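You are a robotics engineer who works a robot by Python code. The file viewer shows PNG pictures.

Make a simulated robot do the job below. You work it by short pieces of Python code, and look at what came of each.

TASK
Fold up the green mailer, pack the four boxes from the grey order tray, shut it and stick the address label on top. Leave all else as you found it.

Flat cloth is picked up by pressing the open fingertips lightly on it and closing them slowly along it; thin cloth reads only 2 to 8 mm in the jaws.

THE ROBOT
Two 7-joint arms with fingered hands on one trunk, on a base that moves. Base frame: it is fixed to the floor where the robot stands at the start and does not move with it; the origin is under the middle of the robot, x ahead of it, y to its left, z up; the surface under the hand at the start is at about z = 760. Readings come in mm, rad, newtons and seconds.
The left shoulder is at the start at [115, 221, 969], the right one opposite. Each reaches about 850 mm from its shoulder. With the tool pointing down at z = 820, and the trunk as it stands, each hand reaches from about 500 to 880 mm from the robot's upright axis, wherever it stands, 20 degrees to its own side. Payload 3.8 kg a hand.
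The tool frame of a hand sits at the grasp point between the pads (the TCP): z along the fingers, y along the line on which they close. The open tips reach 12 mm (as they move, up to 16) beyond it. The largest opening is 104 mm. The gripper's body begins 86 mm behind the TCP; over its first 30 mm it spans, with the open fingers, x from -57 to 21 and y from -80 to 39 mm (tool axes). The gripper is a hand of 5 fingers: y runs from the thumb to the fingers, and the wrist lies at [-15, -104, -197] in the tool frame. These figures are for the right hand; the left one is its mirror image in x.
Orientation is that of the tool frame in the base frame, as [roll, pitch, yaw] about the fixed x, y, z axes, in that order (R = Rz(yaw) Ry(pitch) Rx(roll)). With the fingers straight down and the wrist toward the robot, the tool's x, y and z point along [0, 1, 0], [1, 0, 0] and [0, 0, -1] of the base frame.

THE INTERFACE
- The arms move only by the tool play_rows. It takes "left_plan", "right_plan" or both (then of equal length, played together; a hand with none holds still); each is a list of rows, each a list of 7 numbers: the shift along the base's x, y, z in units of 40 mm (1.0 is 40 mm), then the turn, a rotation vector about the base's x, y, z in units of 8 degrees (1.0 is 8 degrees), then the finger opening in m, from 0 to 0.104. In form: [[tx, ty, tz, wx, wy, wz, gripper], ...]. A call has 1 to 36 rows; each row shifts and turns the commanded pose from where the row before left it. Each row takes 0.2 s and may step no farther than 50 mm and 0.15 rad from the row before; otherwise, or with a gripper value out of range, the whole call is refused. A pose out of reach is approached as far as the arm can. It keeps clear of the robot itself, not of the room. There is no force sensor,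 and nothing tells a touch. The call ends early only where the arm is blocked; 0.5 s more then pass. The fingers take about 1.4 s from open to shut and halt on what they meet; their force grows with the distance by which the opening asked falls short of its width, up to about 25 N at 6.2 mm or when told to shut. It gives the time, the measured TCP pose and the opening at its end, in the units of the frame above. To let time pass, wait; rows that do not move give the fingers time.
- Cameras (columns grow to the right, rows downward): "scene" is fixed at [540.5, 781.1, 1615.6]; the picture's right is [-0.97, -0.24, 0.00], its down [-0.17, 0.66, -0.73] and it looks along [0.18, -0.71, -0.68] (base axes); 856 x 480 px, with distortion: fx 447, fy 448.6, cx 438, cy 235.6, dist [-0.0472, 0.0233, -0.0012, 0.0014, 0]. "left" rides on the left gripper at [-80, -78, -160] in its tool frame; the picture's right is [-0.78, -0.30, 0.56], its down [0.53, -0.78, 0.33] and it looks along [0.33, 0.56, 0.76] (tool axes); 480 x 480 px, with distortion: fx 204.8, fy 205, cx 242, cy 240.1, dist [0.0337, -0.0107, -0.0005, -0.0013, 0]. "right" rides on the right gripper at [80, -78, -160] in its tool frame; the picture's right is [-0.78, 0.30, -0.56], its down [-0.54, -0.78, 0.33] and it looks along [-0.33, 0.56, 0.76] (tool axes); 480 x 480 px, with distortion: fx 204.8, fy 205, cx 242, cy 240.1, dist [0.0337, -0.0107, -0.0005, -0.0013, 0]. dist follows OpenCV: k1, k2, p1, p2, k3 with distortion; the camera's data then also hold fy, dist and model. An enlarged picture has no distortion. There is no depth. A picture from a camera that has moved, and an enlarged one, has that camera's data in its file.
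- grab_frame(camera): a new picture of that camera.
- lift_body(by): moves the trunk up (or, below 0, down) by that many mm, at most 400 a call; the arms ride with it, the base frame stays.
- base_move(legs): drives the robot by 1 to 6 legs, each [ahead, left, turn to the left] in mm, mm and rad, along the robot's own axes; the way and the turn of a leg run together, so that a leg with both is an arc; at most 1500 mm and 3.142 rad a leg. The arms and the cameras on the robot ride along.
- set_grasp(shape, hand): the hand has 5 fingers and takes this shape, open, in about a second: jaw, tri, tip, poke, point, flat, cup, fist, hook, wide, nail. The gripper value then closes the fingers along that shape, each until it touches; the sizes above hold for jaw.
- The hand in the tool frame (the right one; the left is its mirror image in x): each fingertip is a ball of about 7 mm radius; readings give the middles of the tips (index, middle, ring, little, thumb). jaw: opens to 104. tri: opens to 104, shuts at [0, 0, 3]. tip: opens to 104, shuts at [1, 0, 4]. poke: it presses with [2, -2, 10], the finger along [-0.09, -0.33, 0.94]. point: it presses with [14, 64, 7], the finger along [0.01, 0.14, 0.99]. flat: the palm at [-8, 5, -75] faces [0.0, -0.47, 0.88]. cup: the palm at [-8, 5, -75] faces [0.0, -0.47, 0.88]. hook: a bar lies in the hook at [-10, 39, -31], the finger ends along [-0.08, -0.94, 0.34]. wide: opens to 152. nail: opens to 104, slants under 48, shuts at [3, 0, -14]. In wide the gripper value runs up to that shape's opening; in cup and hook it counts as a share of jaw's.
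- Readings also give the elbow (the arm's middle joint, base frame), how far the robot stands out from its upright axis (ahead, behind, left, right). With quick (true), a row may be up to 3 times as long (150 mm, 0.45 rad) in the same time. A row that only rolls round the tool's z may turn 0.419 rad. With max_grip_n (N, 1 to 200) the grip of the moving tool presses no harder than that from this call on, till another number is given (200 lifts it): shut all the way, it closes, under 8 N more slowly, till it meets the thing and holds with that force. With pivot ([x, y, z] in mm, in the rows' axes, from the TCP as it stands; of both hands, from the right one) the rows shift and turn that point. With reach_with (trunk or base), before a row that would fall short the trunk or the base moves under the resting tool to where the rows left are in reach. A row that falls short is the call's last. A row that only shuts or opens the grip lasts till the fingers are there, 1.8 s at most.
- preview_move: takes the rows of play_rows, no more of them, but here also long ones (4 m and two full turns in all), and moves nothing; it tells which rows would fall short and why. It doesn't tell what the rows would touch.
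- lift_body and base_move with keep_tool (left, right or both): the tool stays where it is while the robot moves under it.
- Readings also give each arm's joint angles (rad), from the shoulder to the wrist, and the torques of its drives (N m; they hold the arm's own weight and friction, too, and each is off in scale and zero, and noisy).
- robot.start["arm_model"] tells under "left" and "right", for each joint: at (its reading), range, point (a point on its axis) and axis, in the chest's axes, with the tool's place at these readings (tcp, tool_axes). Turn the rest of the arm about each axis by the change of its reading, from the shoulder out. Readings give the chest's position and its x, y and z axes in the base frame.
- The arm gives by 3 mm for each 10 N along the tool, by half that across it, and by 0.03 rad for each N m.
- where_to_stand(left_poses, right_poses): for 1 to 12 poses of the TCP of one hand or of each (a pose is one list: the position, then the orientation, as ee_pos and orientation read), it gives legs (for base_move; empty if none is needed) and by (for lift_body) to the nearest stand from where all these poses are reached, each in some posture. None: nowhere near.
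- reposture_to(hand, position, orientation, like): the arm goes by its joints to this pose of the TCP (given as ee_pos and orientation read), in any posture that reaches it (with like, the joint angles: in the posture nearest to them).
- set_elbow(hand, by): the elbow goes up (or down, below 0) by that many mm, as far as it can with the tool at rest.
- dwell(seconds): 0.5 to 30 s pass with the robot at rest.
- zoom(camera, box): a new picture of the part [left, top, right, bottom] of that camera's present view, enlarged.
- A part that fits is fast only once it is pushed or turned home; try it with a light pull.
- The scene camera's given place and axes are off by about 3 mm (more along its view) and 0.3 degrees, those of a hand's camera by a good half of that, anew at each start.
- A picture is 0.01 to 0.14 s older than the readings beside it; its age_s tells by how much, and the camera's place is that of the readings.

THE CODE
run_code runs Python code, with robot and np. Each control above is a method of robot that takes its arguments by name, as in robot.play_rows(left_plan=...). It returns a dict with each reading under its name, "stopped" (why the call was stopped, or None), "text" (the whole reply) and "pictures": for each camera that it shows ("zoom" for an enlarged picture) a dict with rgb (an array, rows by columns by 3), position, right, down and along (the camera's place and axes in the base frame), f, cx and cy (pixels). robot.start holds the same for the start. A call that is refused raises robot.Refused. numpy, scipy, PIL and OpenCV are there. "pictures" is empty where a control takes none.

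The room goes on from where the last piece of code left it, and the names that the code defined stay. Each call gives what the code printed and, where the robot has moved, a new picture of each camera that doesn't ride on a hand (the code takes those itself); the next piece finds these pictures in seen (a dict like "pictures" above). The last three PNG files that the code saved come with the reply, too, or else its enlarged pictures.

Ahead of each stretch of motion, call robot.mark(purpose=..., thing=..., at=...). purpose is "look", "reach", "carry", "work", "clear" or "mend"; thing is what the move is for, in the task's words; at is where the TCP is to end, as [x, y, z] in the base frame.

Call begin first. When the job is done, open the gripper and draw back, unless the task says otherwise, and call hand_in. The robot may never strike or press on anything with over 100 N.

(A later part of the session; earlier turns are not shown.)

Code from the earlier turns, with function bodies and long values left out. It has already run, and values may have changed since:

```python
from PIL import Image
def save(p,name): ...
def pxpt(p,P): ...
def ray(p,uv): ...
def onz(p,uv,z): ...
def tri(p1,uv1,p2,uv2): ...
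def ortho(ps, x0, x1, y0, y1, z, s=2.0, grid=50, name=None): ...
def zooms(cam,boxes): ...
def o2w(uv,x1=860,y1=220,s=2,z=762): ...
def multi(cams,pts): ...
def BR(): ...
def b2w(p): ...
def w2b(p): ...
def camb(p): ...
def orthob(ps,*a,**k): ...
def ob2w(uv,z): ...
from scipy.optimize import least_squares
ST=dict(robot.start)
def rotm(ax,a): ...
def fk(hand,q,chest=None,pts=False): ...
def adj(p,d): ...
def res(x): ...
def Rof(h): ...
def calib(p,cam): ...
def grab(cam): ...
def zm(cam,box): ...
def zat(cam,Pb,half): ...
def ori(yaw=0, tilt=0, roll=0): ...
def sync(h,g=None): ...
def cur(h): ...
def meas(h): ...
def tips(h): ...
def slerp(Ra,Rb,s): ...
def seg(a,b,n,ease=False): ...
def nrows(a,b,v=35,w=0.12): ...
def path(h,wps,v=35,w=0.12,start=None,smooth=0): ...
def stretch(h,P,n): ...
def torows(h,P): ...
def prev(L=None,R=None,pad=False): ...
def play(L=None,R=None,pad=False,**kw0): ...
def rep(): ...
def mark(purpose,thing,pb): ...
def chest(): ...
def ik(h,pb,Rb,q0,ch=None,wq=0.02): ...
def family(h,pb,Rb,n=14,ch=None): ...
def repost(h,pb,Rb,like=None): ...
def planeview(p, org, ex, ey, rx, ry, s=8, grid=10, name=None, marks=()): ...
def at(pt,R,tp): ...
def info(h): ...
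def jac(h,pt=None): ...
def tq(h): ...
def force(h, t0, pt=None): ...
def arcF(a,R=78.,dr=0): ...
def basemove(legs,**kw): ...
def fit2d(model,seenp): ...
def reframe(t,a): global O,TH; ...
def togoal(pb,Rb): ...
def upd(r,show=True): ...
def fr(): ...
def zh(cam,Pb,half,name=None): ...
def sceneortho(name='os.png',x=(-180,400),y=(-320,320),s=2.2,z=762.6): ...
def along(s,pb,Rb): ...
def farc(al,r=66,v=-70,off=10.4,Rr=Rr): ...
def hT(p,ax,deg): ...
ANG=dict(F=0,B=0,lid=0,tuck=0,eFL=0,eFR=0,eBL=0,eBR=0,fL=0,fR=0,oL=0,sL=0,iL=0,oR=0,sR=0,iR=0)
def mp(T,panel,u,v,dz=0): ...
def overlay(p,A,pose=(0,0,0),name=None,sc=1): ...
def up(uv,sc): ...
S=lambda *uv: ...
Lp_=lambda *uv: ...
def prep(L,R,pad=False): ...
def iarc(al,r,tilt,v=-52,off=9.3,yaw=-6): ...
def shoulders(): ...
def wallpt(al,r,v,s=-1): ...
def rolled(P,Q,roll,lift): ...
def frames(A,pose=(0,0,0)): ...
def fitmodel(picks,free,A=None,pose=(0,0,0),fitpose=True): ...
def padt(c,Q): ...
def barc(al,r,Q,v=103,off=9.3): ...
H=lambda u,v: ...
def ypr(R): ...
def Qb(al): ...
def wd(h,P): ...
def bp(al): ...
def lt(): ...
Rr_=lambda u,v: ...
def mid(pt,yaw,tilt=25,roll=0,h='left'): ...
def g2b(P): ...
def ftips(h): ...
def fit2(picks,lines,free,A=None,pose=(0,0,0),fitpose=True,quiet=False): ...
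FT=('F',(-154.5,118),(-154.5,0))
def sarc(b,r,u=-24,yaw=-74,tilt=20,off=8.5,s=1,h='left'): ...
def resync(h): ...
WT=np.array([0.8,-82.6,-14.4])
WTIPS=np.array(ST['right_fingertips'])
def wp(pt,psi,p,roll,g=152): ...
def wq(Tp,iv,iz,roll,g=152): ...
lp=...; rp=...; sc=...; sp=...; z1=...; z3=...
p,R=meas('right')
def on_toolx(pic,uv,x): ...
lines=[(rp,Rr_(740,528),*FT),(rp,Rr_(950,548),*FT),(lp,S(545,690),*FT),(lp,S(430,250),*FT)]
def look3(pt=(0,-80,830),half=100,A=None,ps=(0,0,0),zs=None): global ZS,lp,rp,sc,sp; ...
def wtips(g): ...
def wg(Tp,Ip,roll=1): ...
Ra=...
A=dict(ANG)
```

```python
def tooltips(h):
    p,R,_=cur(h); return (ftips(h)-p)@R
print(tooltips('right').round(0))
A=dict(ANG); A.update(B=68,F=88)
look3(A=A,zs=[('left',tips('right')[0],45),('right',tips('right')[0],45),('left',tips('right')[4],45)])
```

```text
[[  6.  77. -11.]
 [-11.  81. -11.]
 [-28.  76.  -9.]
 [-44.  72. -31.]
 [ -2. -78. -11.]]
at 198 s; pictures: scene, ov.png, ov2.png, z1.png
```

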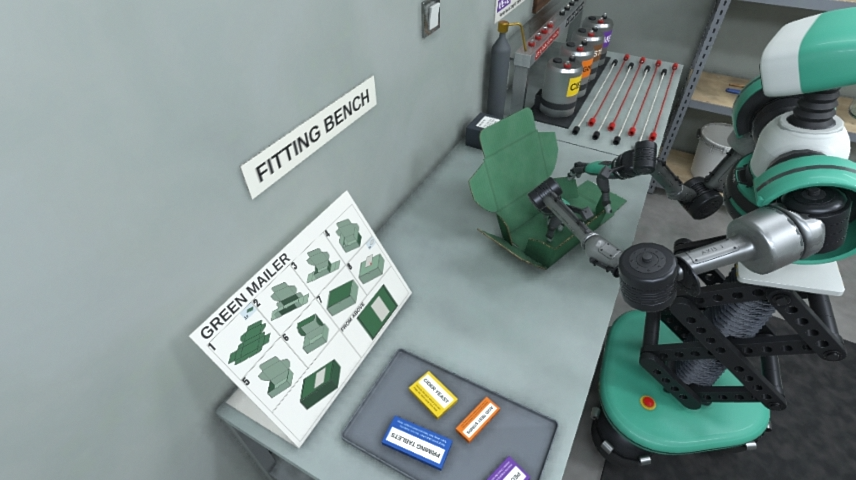

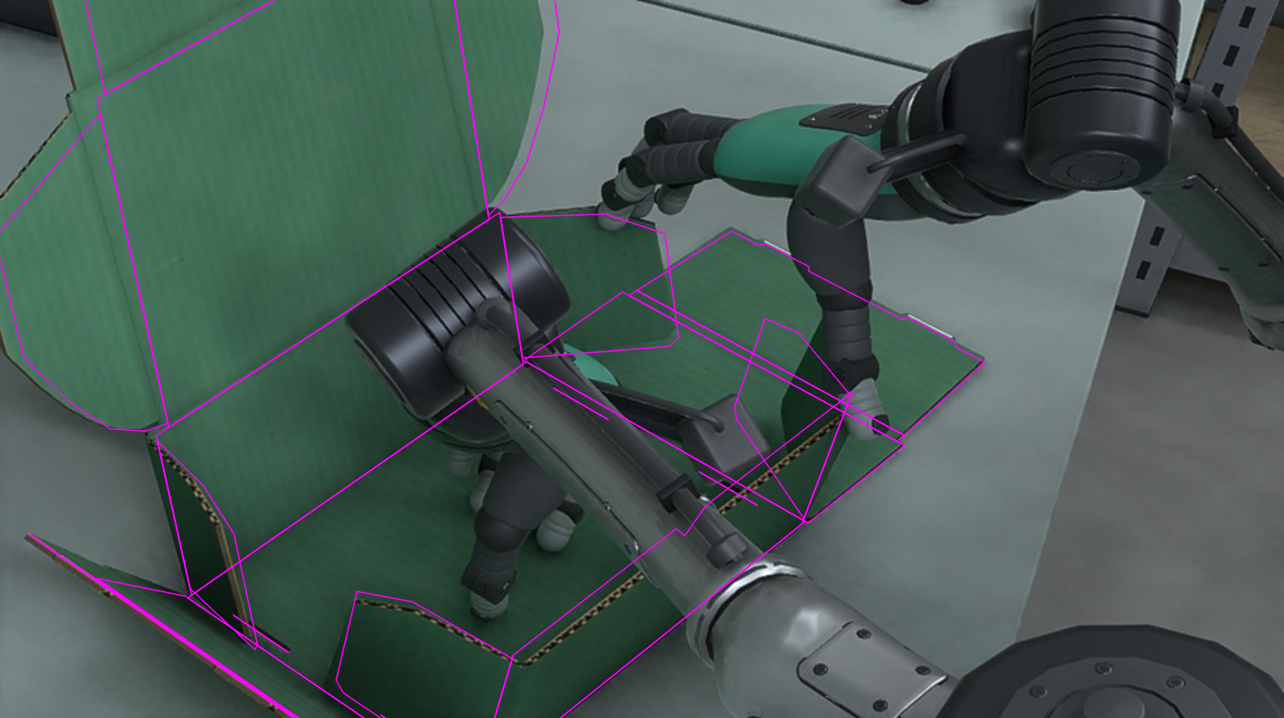

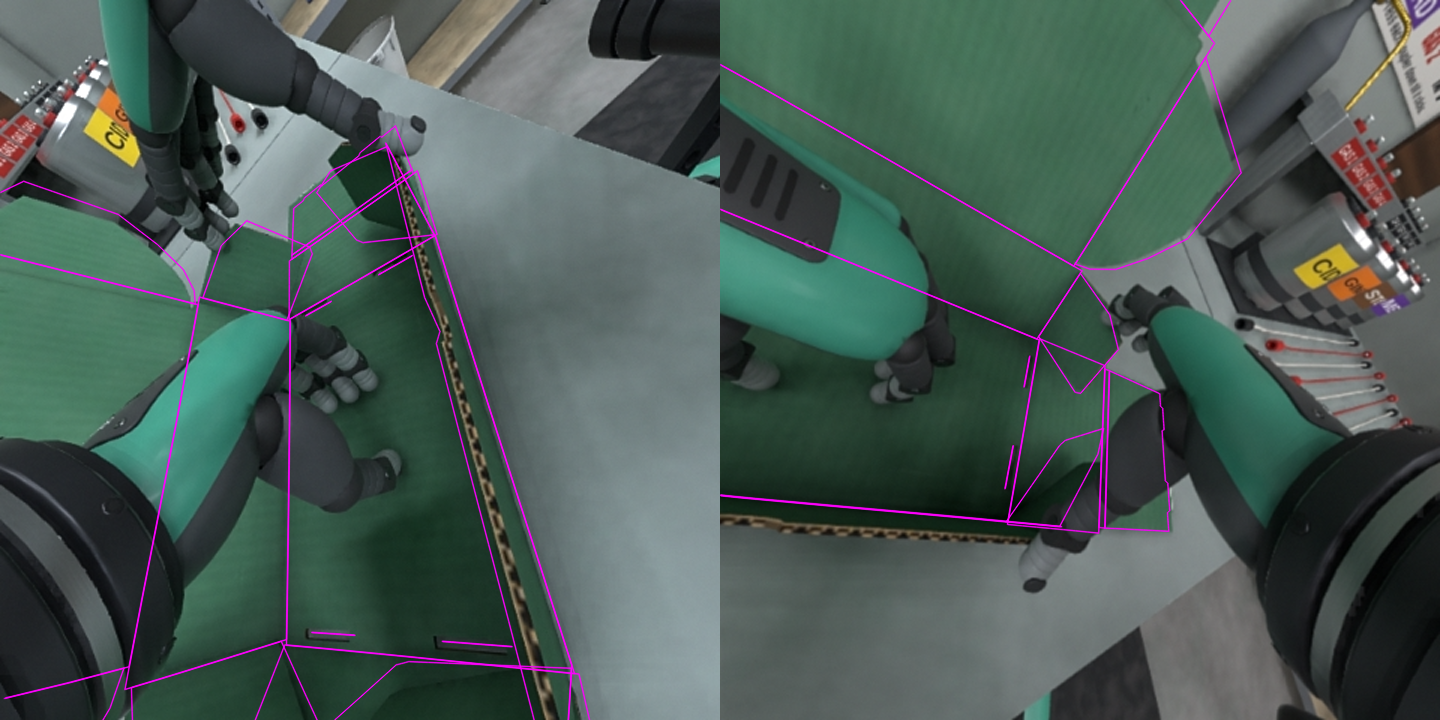

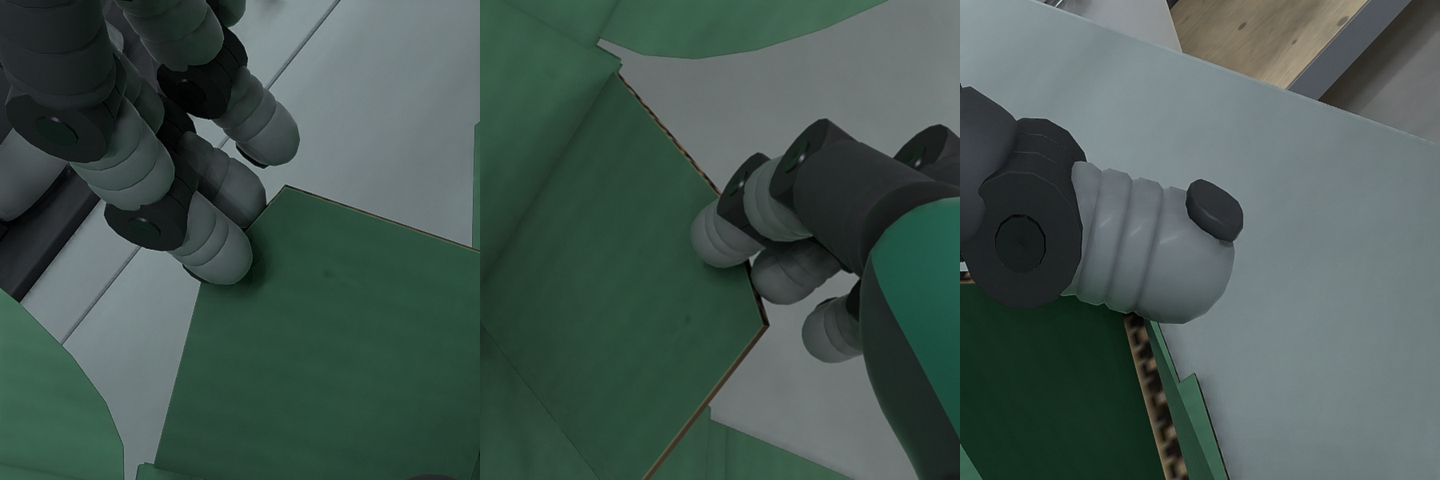

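```python
Ra=[wg((-90,-106,835),(55,-136,842)),wg((-89,-106,836),(50,-136,841.5)),wg((-88,-106,836),(45,-135.5,840)),wg((-87,-106,836),(40,-135,838)),wg((-87,-106,836),(35,-134.5,835.5))]
for P in Ra: print(P[0].round(1),ypr(P[1]),round(P[2],1))
play(None,Ra+[Ra[-1]]*2)
A=dict(ANG); A.update(B=80,F=88)
look3(A=A,zs=[('left',tips('right')[0],45),('right',tips('right')[0],45),('left',tips('right')[4],45)])
print(tips('right').round(0),ST['right_fingertips'])
```

```text
[ -17.8 -124.4  832.4] [-13.7   3.1   1. ] 135.0
[ -19.9 -124.4  835. ] [-14.3   2.6   1. ] 129.1
[ -22.1 -124.2  836.3] [-14.7   2.1   1. ] 123.1
[ -24.2 -123.9  837.1] [-15.2   1.3   1. ] 117.1
[ -26.7 -123.7  837.1] [-15.6   0.2   1. ] 112.1
t 200.0
  left [-13.3   7.8 776.3] err [ 0.8 -2.2 14.3] [ 0.  -0.2 -0.2] w 38.3 q [ 1.38  0.66 -1.44  1.52  1.83 -1.08 -1.08] elbow [-332.  229. 1013.]
  right [ -26.2 -123.7  845. ] err [ 0.5 -0.   7.9] [ 0.  -0.3  0.2] w 113.5 q [ 0.32 -0.16 -0.63  2.16 -0.77 -2.01  0.88] elbow [-265. -329.  821.]
[[  33. -134.  845.]
 [  32. -150.  844.]
 [  29. -167.  847.]
 [  21. -181.  866.]
 [ -82. -109.  844.]] [[6.2, 59.4, 0.4], [-10.2, 63.1, 0.8], [-27.2, 64.3, -1.8], [-42.7, 60.5, -21.6], [-0.3, -58.2, 1.0]]
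at 200 s; pictures: scene, ov.png, ov2.png, z1.png
```

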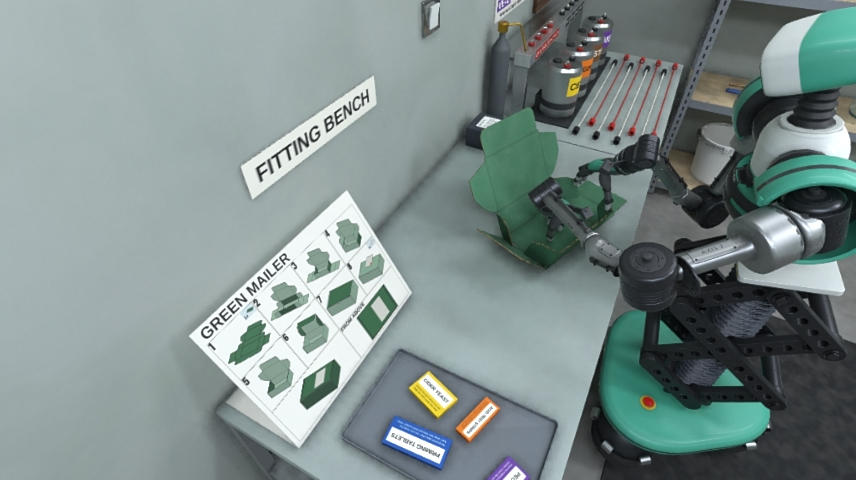

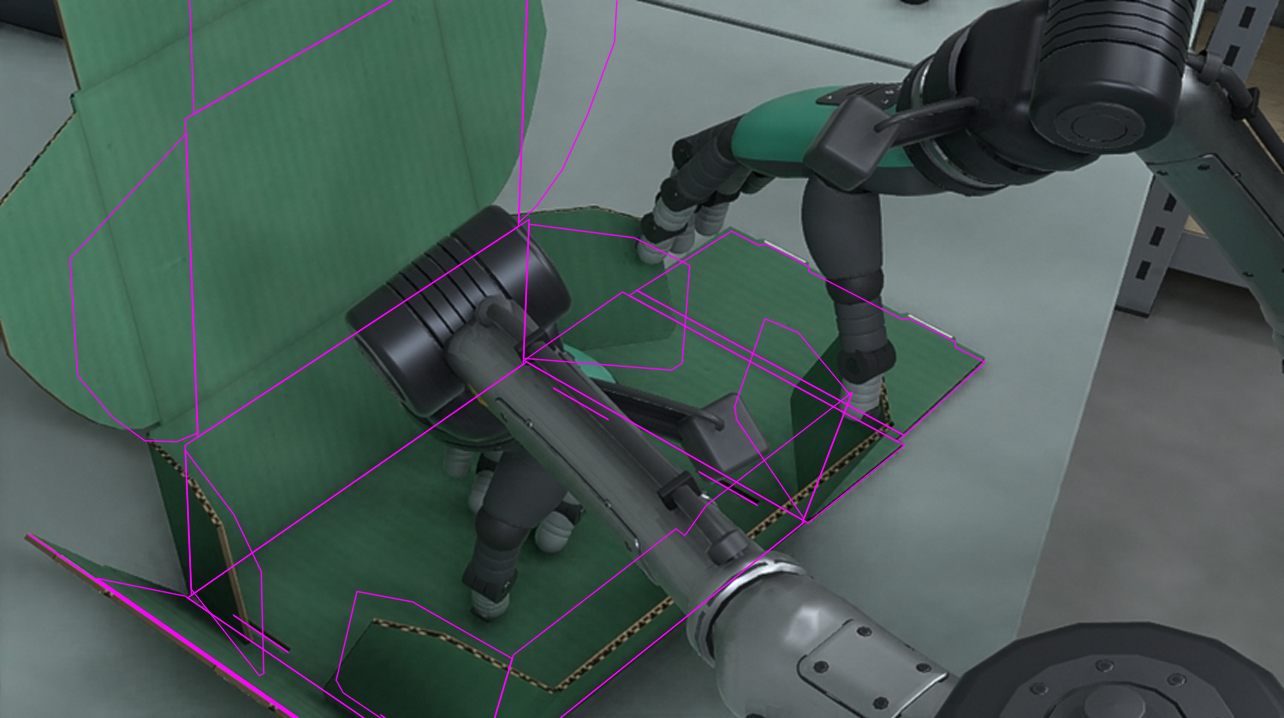

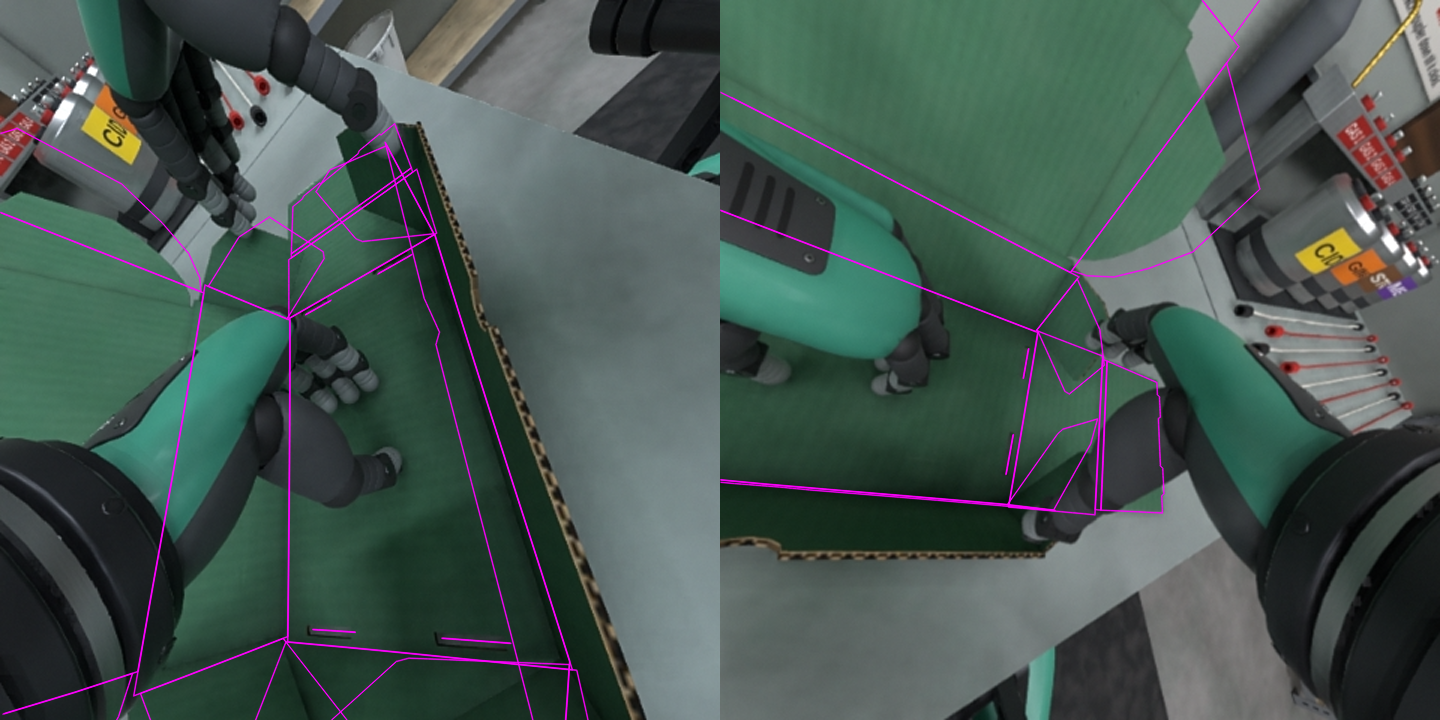

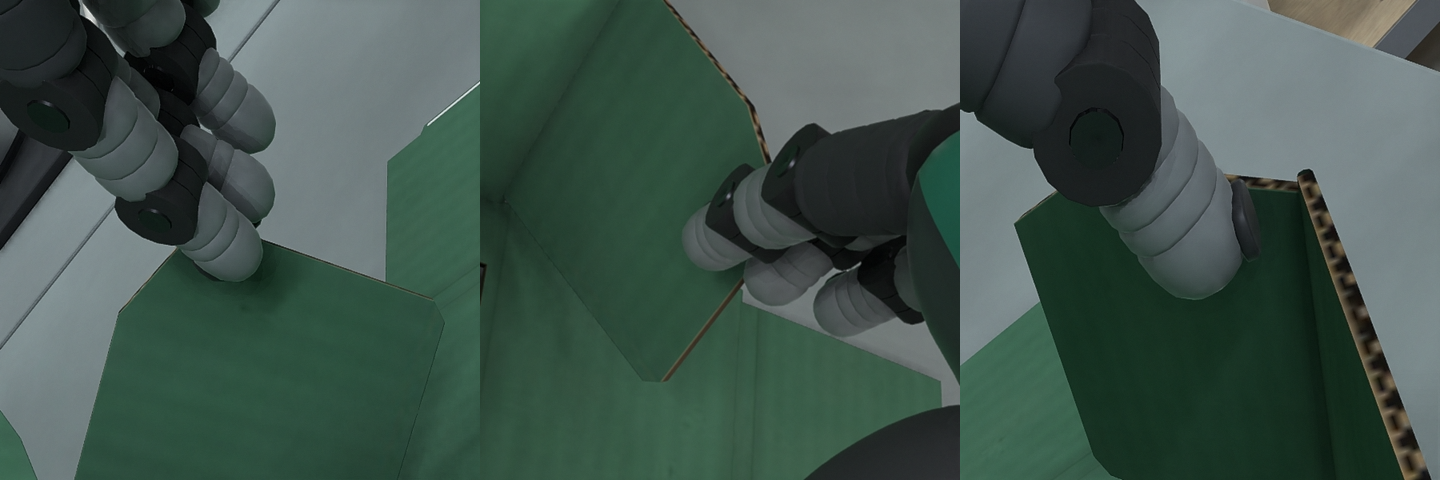

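```python
picks=[(lp,S(308,629),'floor',56,114),(lp,S(436,638),'floor',-25,114),(lp,S(375,271),'floor',-25,-114),(sp,S(985,359),'iR',-70.7,-281.3),(sp,S(730,229),'iR',70.7,-281.3),(sp,S(757,503),'floor',-56,-114),
(sp,S(553,690),'F',-154.5,118),(sp,S(889,429),'F',-154.5,-118),(lp,S(418,124),'F',-154.5,-118),(rp,Rr_(1044,555),'F',-154.5,-118),(sp,S(150,437),'B',155,116),(sp,S(592,207),'eBR',149,-165),(lp,S(211,254),'eBR',149,-165),(lp,S(289,268),'eBR',84,-190),(rp,Rr_(1100,296),'eBR',149,-165),(sp,S(375,621),'eFL',-136.5,190),(lp,S(338,135),'eFR',-136.5,-190),(sp,S(793,398),'eFR',-84,-190),(sp,S(219,521),'eBL',136.5,190),(sp,S(27,536),'iL',70.7,281.3)]
A=dict(ANG); A.update(F=70,B=65)
A,ps=fit2(picks,[],['B','F','oL','eBR','eFR','eFL','eBL'],A=A,pose=(0,0,0))
Image.fromarray(overlay(sp,A,ps,sc=1.5)).save('ov.png'); Image.fromarray(np.hstack([overlay(lp,A,ps,sc=1.5),overlay(rp,A,ps,sc=1.5)])).save('ov2.png')
T=frames(A,ps)
for d in (20,30,40,47): print(d,mp(T,'eBR',152.5-3.5*d/47,-118-d).round(1))
```

```text
pose [ 0.9 -0.   0.1] {'B': 62.7, 'F': 72.0, 'oL': 38.7, 'eBR': 70.8, 'eFR': 41.9, 'eFL': 69.8, 'eBL': 65.6} res [ 1.9  1.8  2.6  1.5  0.7  0.9  0.7  3.4  2.1  1.6  3.5  3.1  1.  19.3
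  2.1  1.3  1.1  5.1  1.3  0.5] []
20 [  94.8 -124.5  836.5]
30 [  86.1 -127.8  840.2]
40 [  77.4 -131.1  843.8]
47 [  71.3 -133.4  846.4]
at 200 s; pictures: ov.png, ov2.png
```

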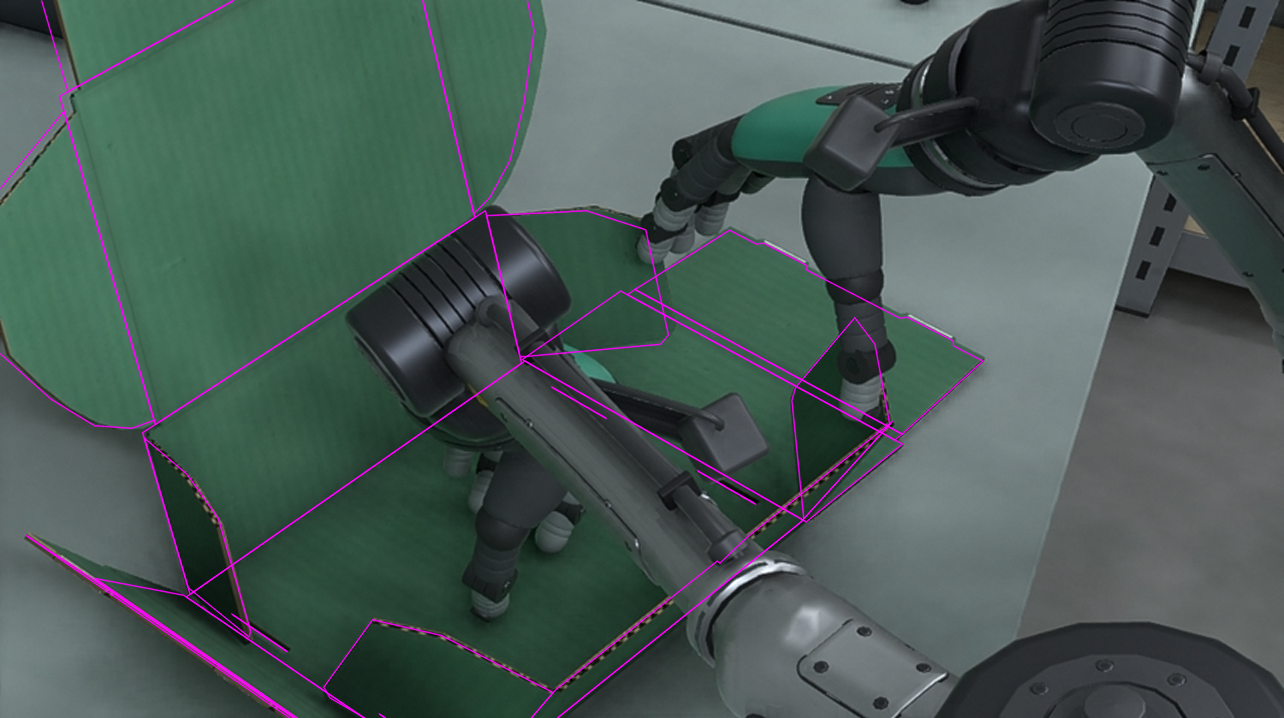

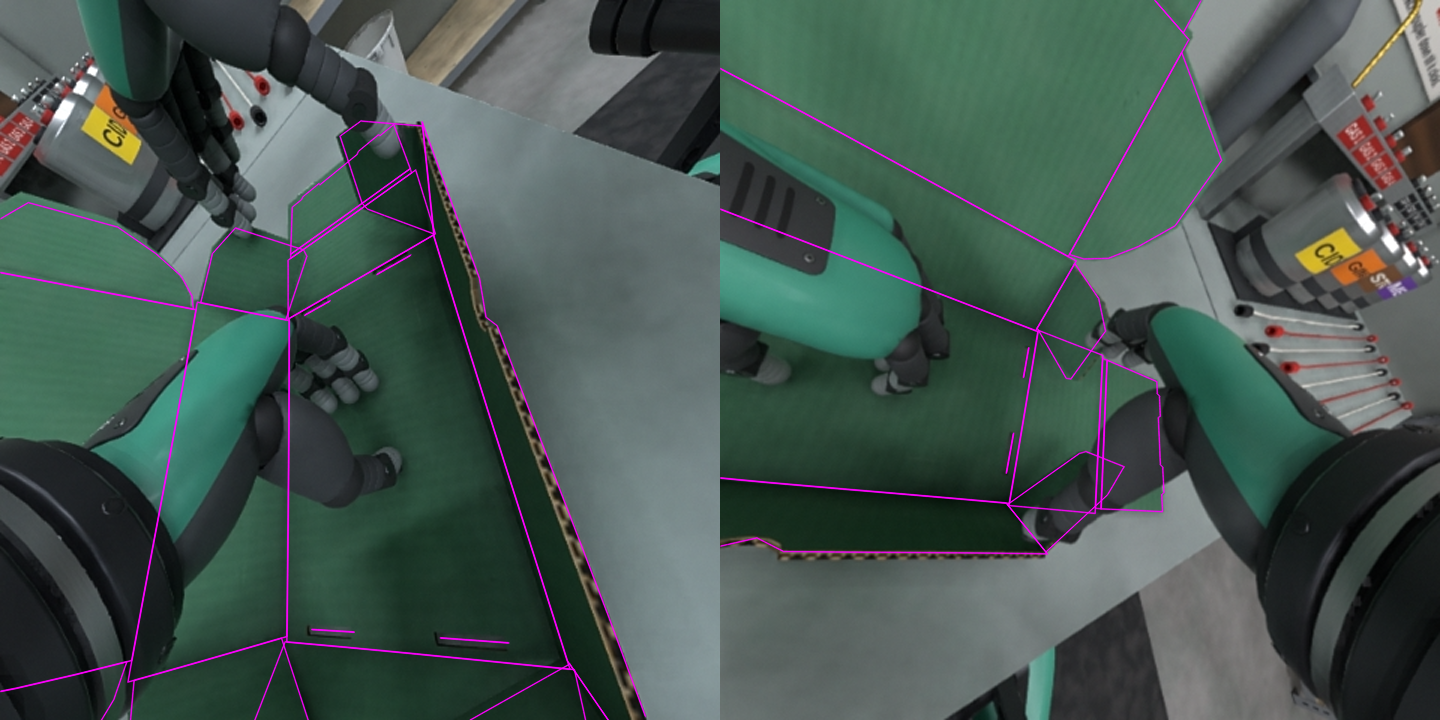

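```python
reframe((0.9,0),0); ANG.update(B=62.5,F=72,eBR=64,eFR=42,eFL=70,eBL=65)
WG=(WTIPS[1]+WTIPS[2])/2; OFF=np.array([0,0,-8.])
def wgv(G,tv,tz,roll=18,off=OFF):
    G=np.array(G,float); D=np.linalg.norm(WG-WT); d=np.array([0,G[1]-tv,G[2]-tz]); d[0]=np.sqrt(D*D-d@d)
    def Qx(x): return rotm([0,0,1],x[0])@rotm([0,1,0],-x[1])@ori(0,0,roll)
    x=least_squares(lambda x:Qx(x)@(WG-WT)-d,[0.01,0.1]).x; Q=Qx(x); return (at(G,Q,WG)+off,Q,152)
c=cur('right')
P1=wgv((86,-132,860),-100,858); P2=wgv((86,-132,846),-100,854); P3=wgv((85,-132,838),-100,852)
Ra=path('right',[(c[0]+[3,0,14],c[1],135),P1],v=16,w=0.08)+[P2,P3]
Rb=[wgv(G,tv,tz) for G,tv,tz in [((78,-131.5,837),-100,852),((69,-131,836),-100,851),((60,-130.5,834),-99,850),((52,-130,831.5),-98,849),((48,-130,830),-97,847)]]
Rc=[wgv((48,-130,830),-96,tz) for tz in (836,825,815,808)]
for P in [P1,P3,Rb[-1],Rc[-1]]: print((P[0]-OFF+WTIPS@P[1].T).round(0).tolist(),ypr(P[1]),wd('right',P)[0])
r=prev(None,Ra+Rb+Rc)
if 'fall short' not in r['text']:
    mark('mend','green mailer: back wall',Ra[-1][0])
    play(None,Ra)
    look3(zs=[('left',tips('right')[1],45),('right',tips('right')[1],45),('left',tips('right')[4],45)])
    print(tips('right').round(0),ST['right_fingertips'])
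```

```text
frame [ 462.8 -185.4    0. ] -33.3 edge [array([-174., -137.,  760.]), array([-278.,  145.,  760.])]
[[88.0, -107.0, 868.0], [86.0, -123.0, 861.0], [86.0, -141.0, 859.0], [75.0, -162.0, 872.0], [-76.0, -100.0, 858.0]] [-3.3  3.4 18. ] 320.0
[[88.0, -107.0, 846.0], [85.0, -123.0, 839.0], [85.0, -141.0, 837.0], [76.0, -162.0, 850.0], [-77.0, -100.0, 852.0]] [-5.1 -2.5 18. ] 330.0
[[51.0, -105.0, 838.0], [48.0, -121.0, 831.0], [48.0, -139.0, 829.0], [39.0, -160.0, 842.0], [-113.0, -97.0, 847.0]] [-5.9 -3.6 18. ] 312.0
[[50.0, -105.0, 838.0], [48.0, -121.0, 831.0], [48.0, -139.0, 829.0], [36.0, -159.0, 840.0], [-112.0, -96.0, 808.0]] [-1.8 10.7 17.7] 314.0
preview 17 rows: every row is in reach
right fingertips at the last pose, as now bent (base frame): [[434.0, -285.0, 812.0], [427.0, -300.0, 807.0], [418.0, -314.0, 806.0], [400.0, -327.0, 819.0], [339.0, -217.0, 789.0]]
t 202.1
  left [-14.4   7.7 776.1] err [ 0.7 -2.3 14.1] [ 0.  -0.2 -0.2] w 41.7 q [ 1.38  0.66 -1.44  1.53  1.83 -1.08 -1.08] elbow [-328.  226. 1012.]
  right [   4.9 -102.   833.6] err [-0.5  0.6  6.9] [ 0.3 -0.2  0.4] w 151.9 q [ 0.32  0.1  -0.52  2.24 -0.24 -1.74  1.06] elbow [-230. -402.  816.]
[[  88. -107.  846.]
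 [  87. -121.  840.]
 [  86. -141.  838.]
 [  79. -163.  852.]
 [ -78. -101.  851.]] [[5.6, 83.2, -14.5], [-9.5, 83.1, -13.0], [-29.0, 83.7, -17.5], [-46.6, 77.2, -37.5], [-0.1, -83.0, -15.5]]
at 202 s; pictures: scene, ov.png, ov2.png, z1.png
```

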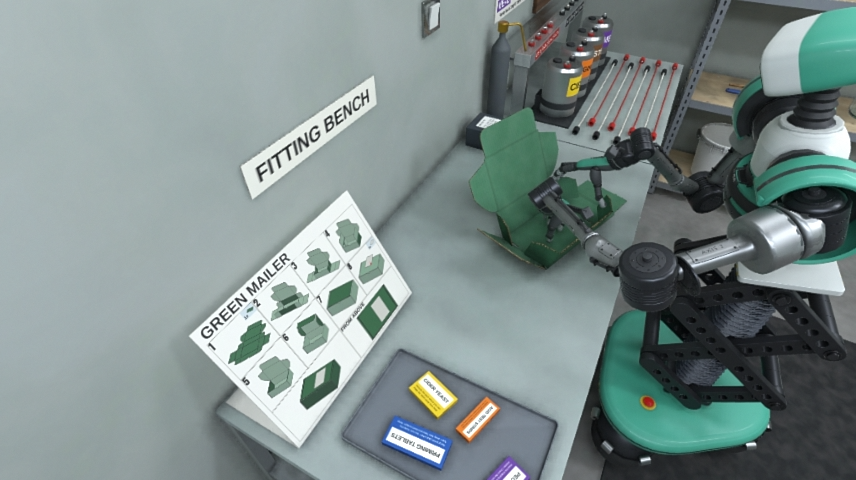

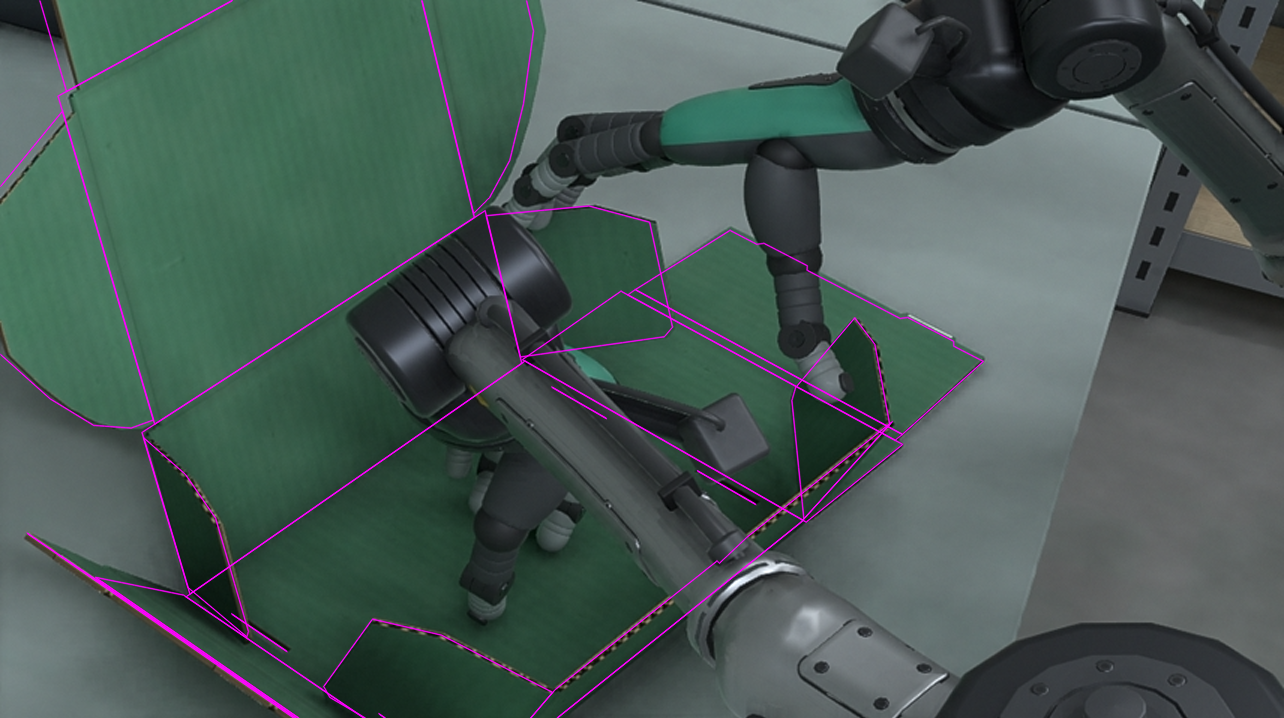

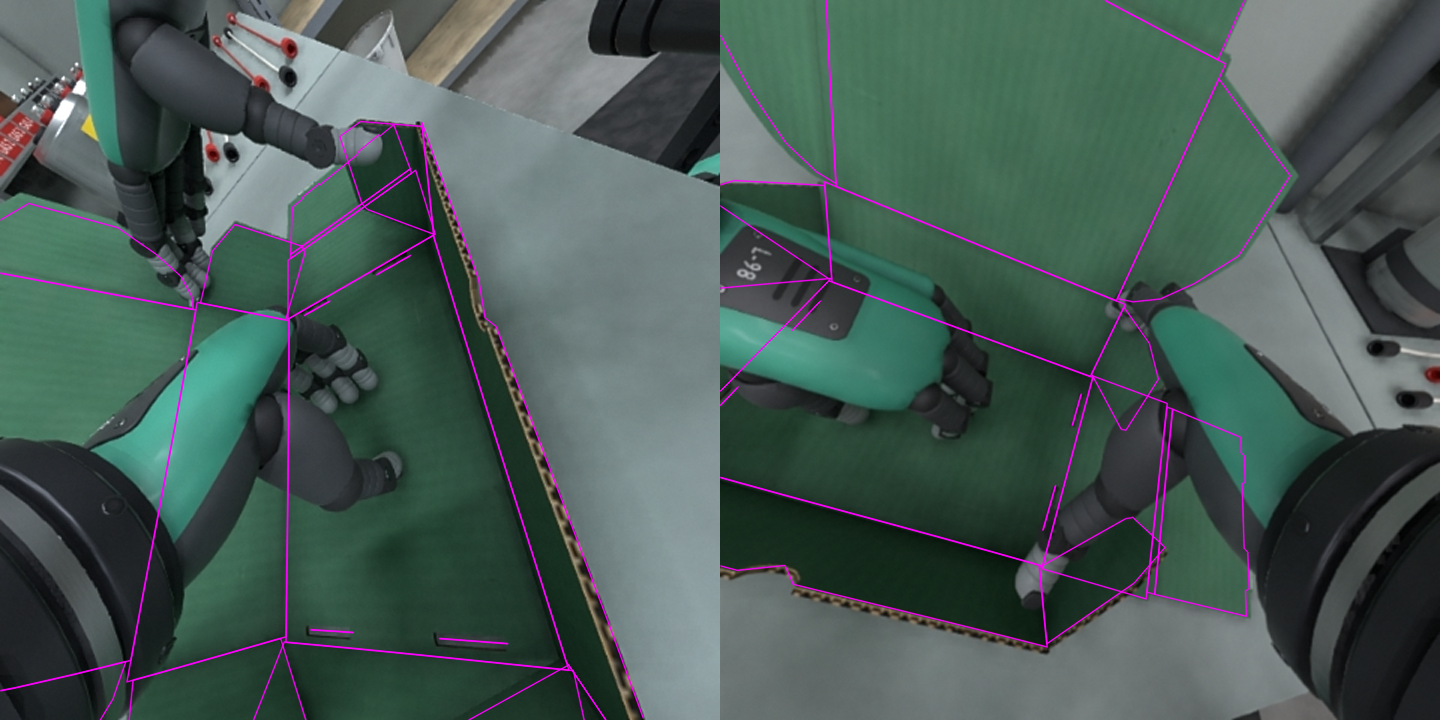

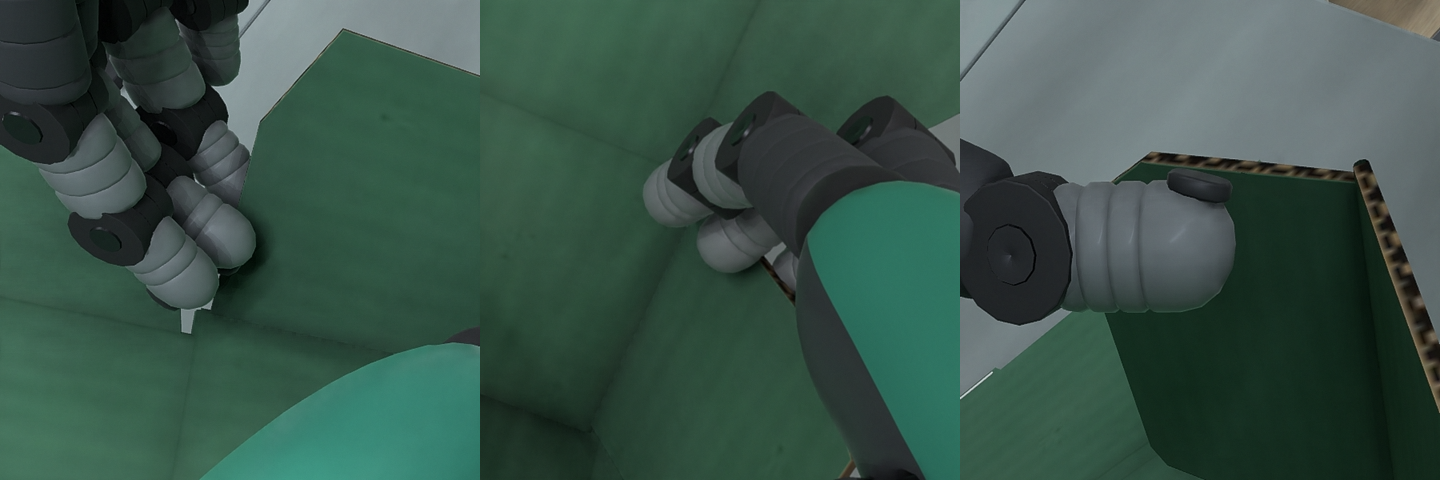

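```python
Rb=[wgv(G,tv,tz) for G,tv,tz in [((84,-132,831),-100,852),((80,-131.5,828),-100,852),((73,-131,827),-100,852),((65,-131,826),-100,851),((58,-130.5,825),-99,850),((52,-130,824),-98,849),((48,-130,823),-97,847)]]
mark('work','green mailer: back wall',Rb[-1][0])
play(None,Rb)
A=dict(ANG); A.update(B=90,eBL=85)
look3(A=A,half=130,pt=(0,-20,830),zs=[('left',tips('right')[1],45),('right',tips('right')[1],45),('left',tips('right')[4],45)])
print(tips('right').round(0),ST['right_fingertips'])
```

```text
t 204.0
  left [-14.6   7.8 775.9] err [ 0.5 -2.2 13.9] [-0.4 -0.2 -0.1] w 42.7 q [ 1.37  0.66 -1.44  1.53  1.84 -1.08 -1.08] elbow [-331.  226. 1014.]
  right [-31.7 -99.9 825.1] err [-0.3  0.1  8.4] [-0.3 -0.7  0.6] w 151.9 q [ 0.36  0.21 -0.65  2.29 -0.16 -1.82  1.23] elbow [-212. -423.  820.]
[[  52. -105.  833.]
 [  49. -118.  828.]
 [  51. -139.  826.]
 [  43. -161.  840.]
 [-113.  -99.  847.]] [[5.6, 83.2, -14.5], [-8.3, 80.9, -13.5], [-28.8, 85.1, -17.8], [-46.6, 77.2, -37.5], [-0.1, -83.0, -15.5]]
at 204 s; pictures: scene, ov.png, ov2.png, z1.png
```

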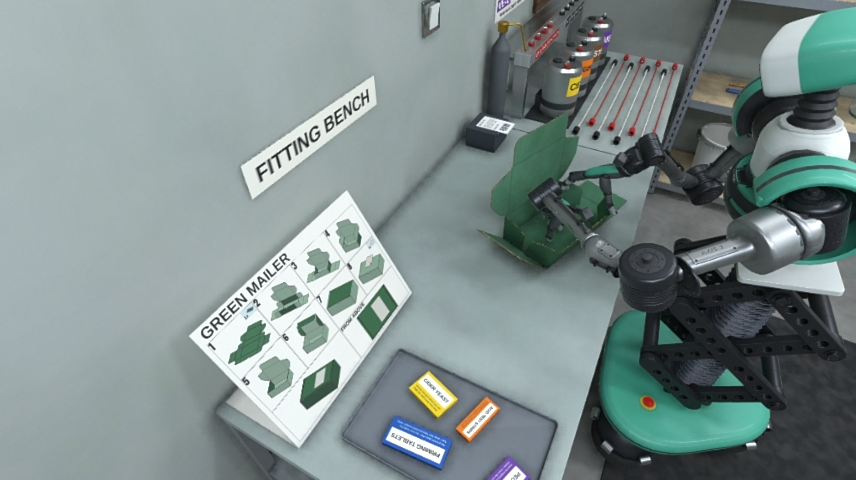

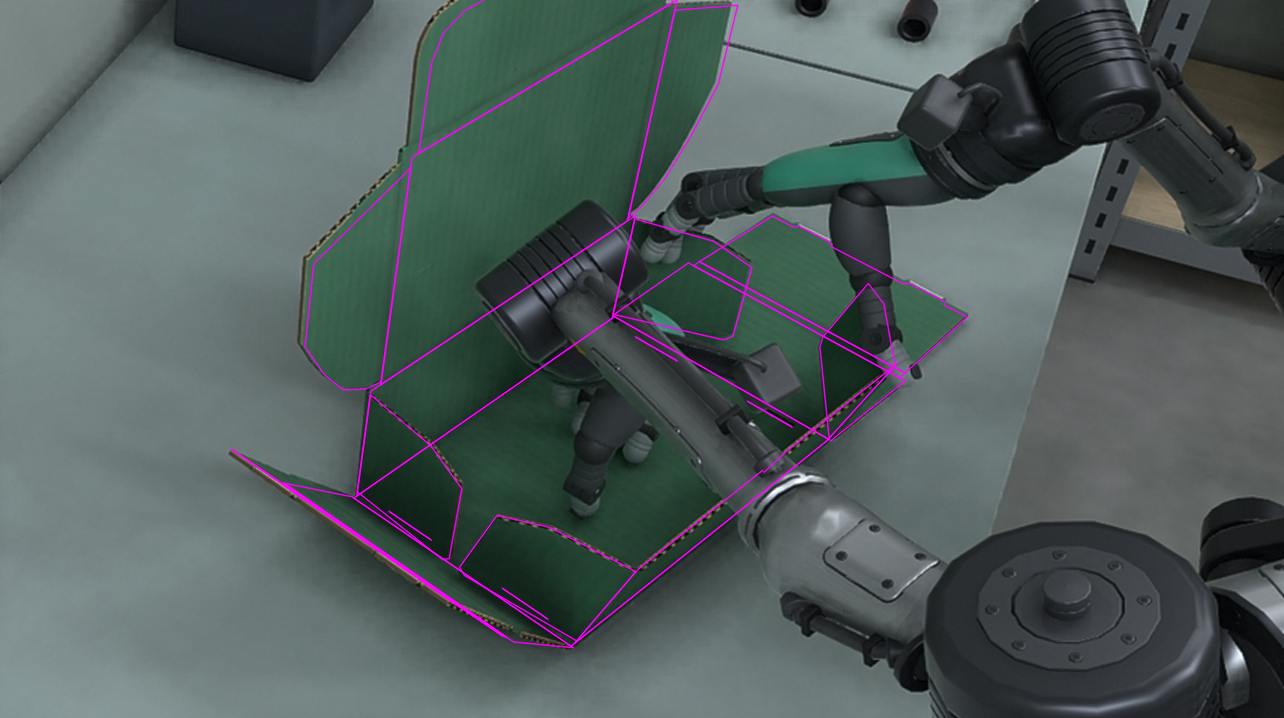

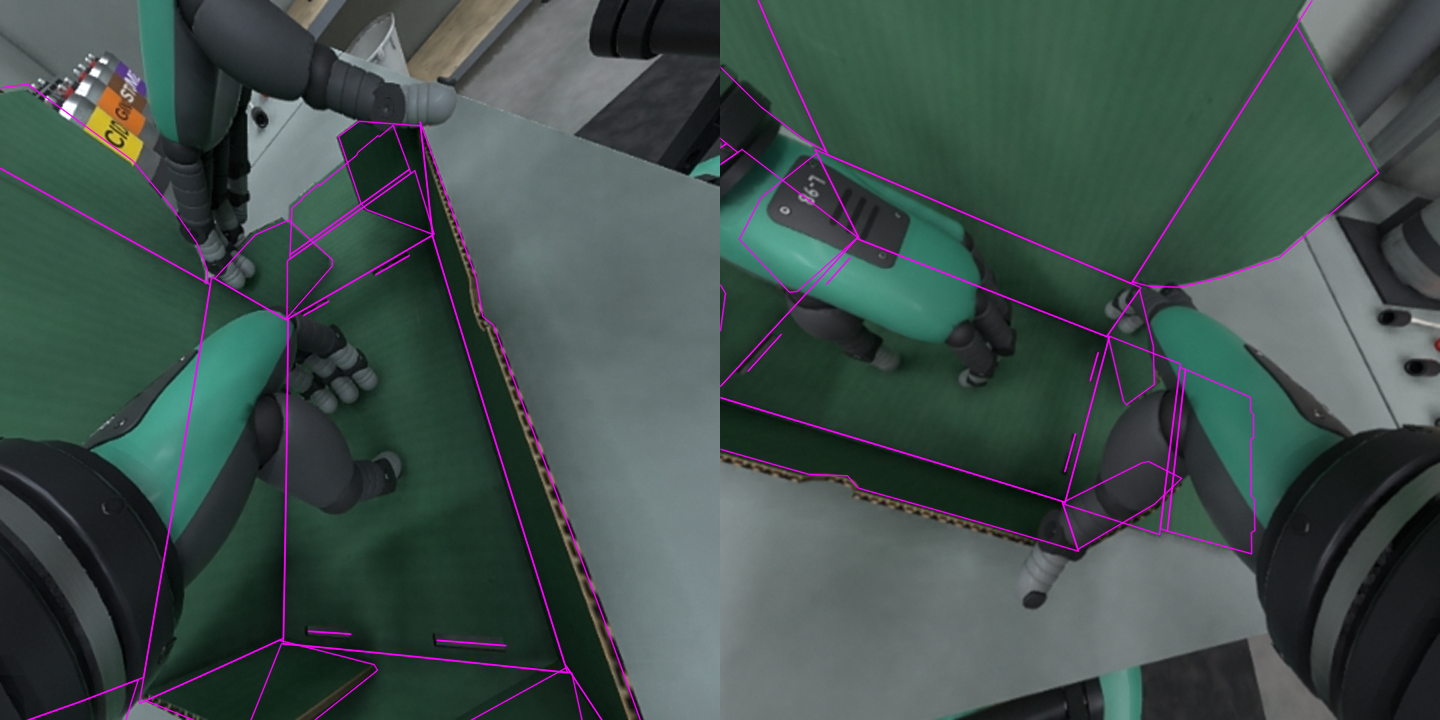

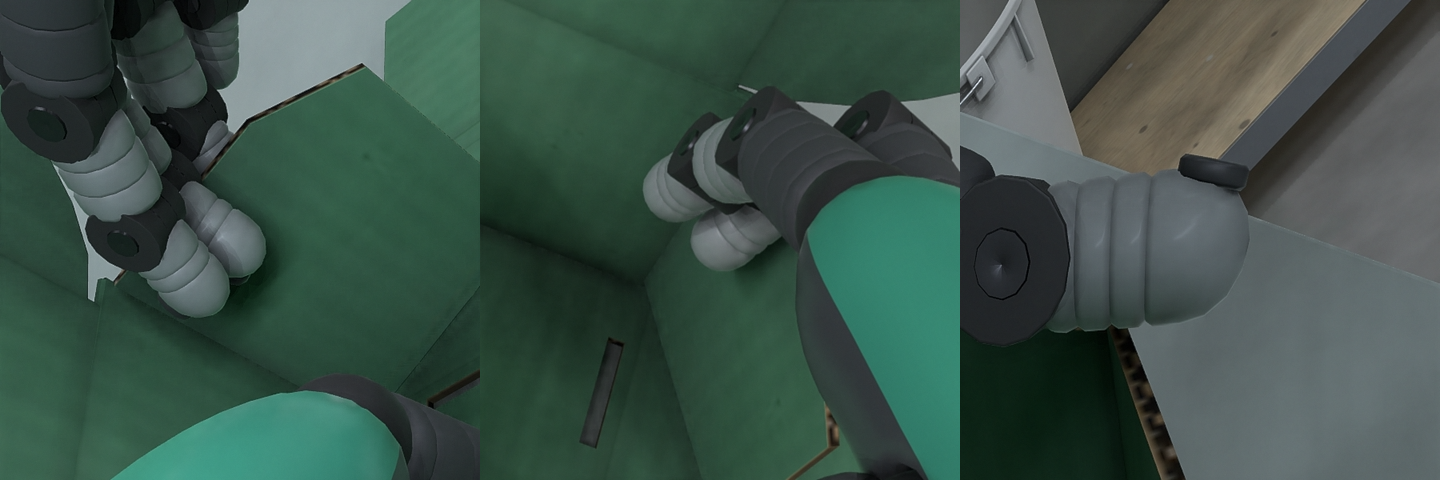

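```python
Rc=[wgv((48,-130,823),-96,tz) for tz in (838,828,819,812,807)]
print((Rc[-1][0]-OFF+WTIPS@Rc[-1][1].T).round(0).tolist(),ypr(Rc[-1][1]))
mark('work','green mailer: front wall',Rc[-1][0])
play(None,Rc)
A=dict(ANG); A.update(B=90,eBL=85,F=88,eFL=85)
look3(A=A,half=130,pt=(0,-20,830),zs=[('left',tips('right')[1],45),('right',tips('right')[1],45),('left',tips('right')[4],45)])
print(tips('right').round(0),ST['right_fingertips'])
```

```text
[[50.0, -105.0, 831.0], [48.0, -121.0, 824.0], [48.0, -139.0, 822.0], [36.0, -159.0, 834.0], [-113.0, -96.0, 807.0]] [-2.5  8.5 17.8]
t 205.5
  left [-15.    7.9 775.4] err [ 0.  -2.  13.4] [ 0.  -0.4 -0.2] w 38.4 q [ 1.37  0.66 -1.44  1.52  1.83 -1.08 -1.08] elbow [-329.  225. 1013.]
  right [-39.6 -98.7 816.4] err [-10.4   1.1  19.5] [1.1 3.7 1.9] w 151.8 q [ 0.31  0.3  -0.78  2.32 -0.32 -1.7   1.31] elbow [-214. -450.  822.]
[[  42. -103.  838.]
 [  42. -119.  832.]
 [  41. -136.  829.]
 [  32. -159.  843.]
 [-127.  -94.  827.]] [[5.6, 83.2, -14.5], [-12.0, 83.7, -13.6], [-28.7, 83.2, -16.8], [-46.6, 77.2, -37.5], [5.2, -86.0, -16.6]]
at 206 s; pictures: scene, ov.png, ov2.png, z1.png
```

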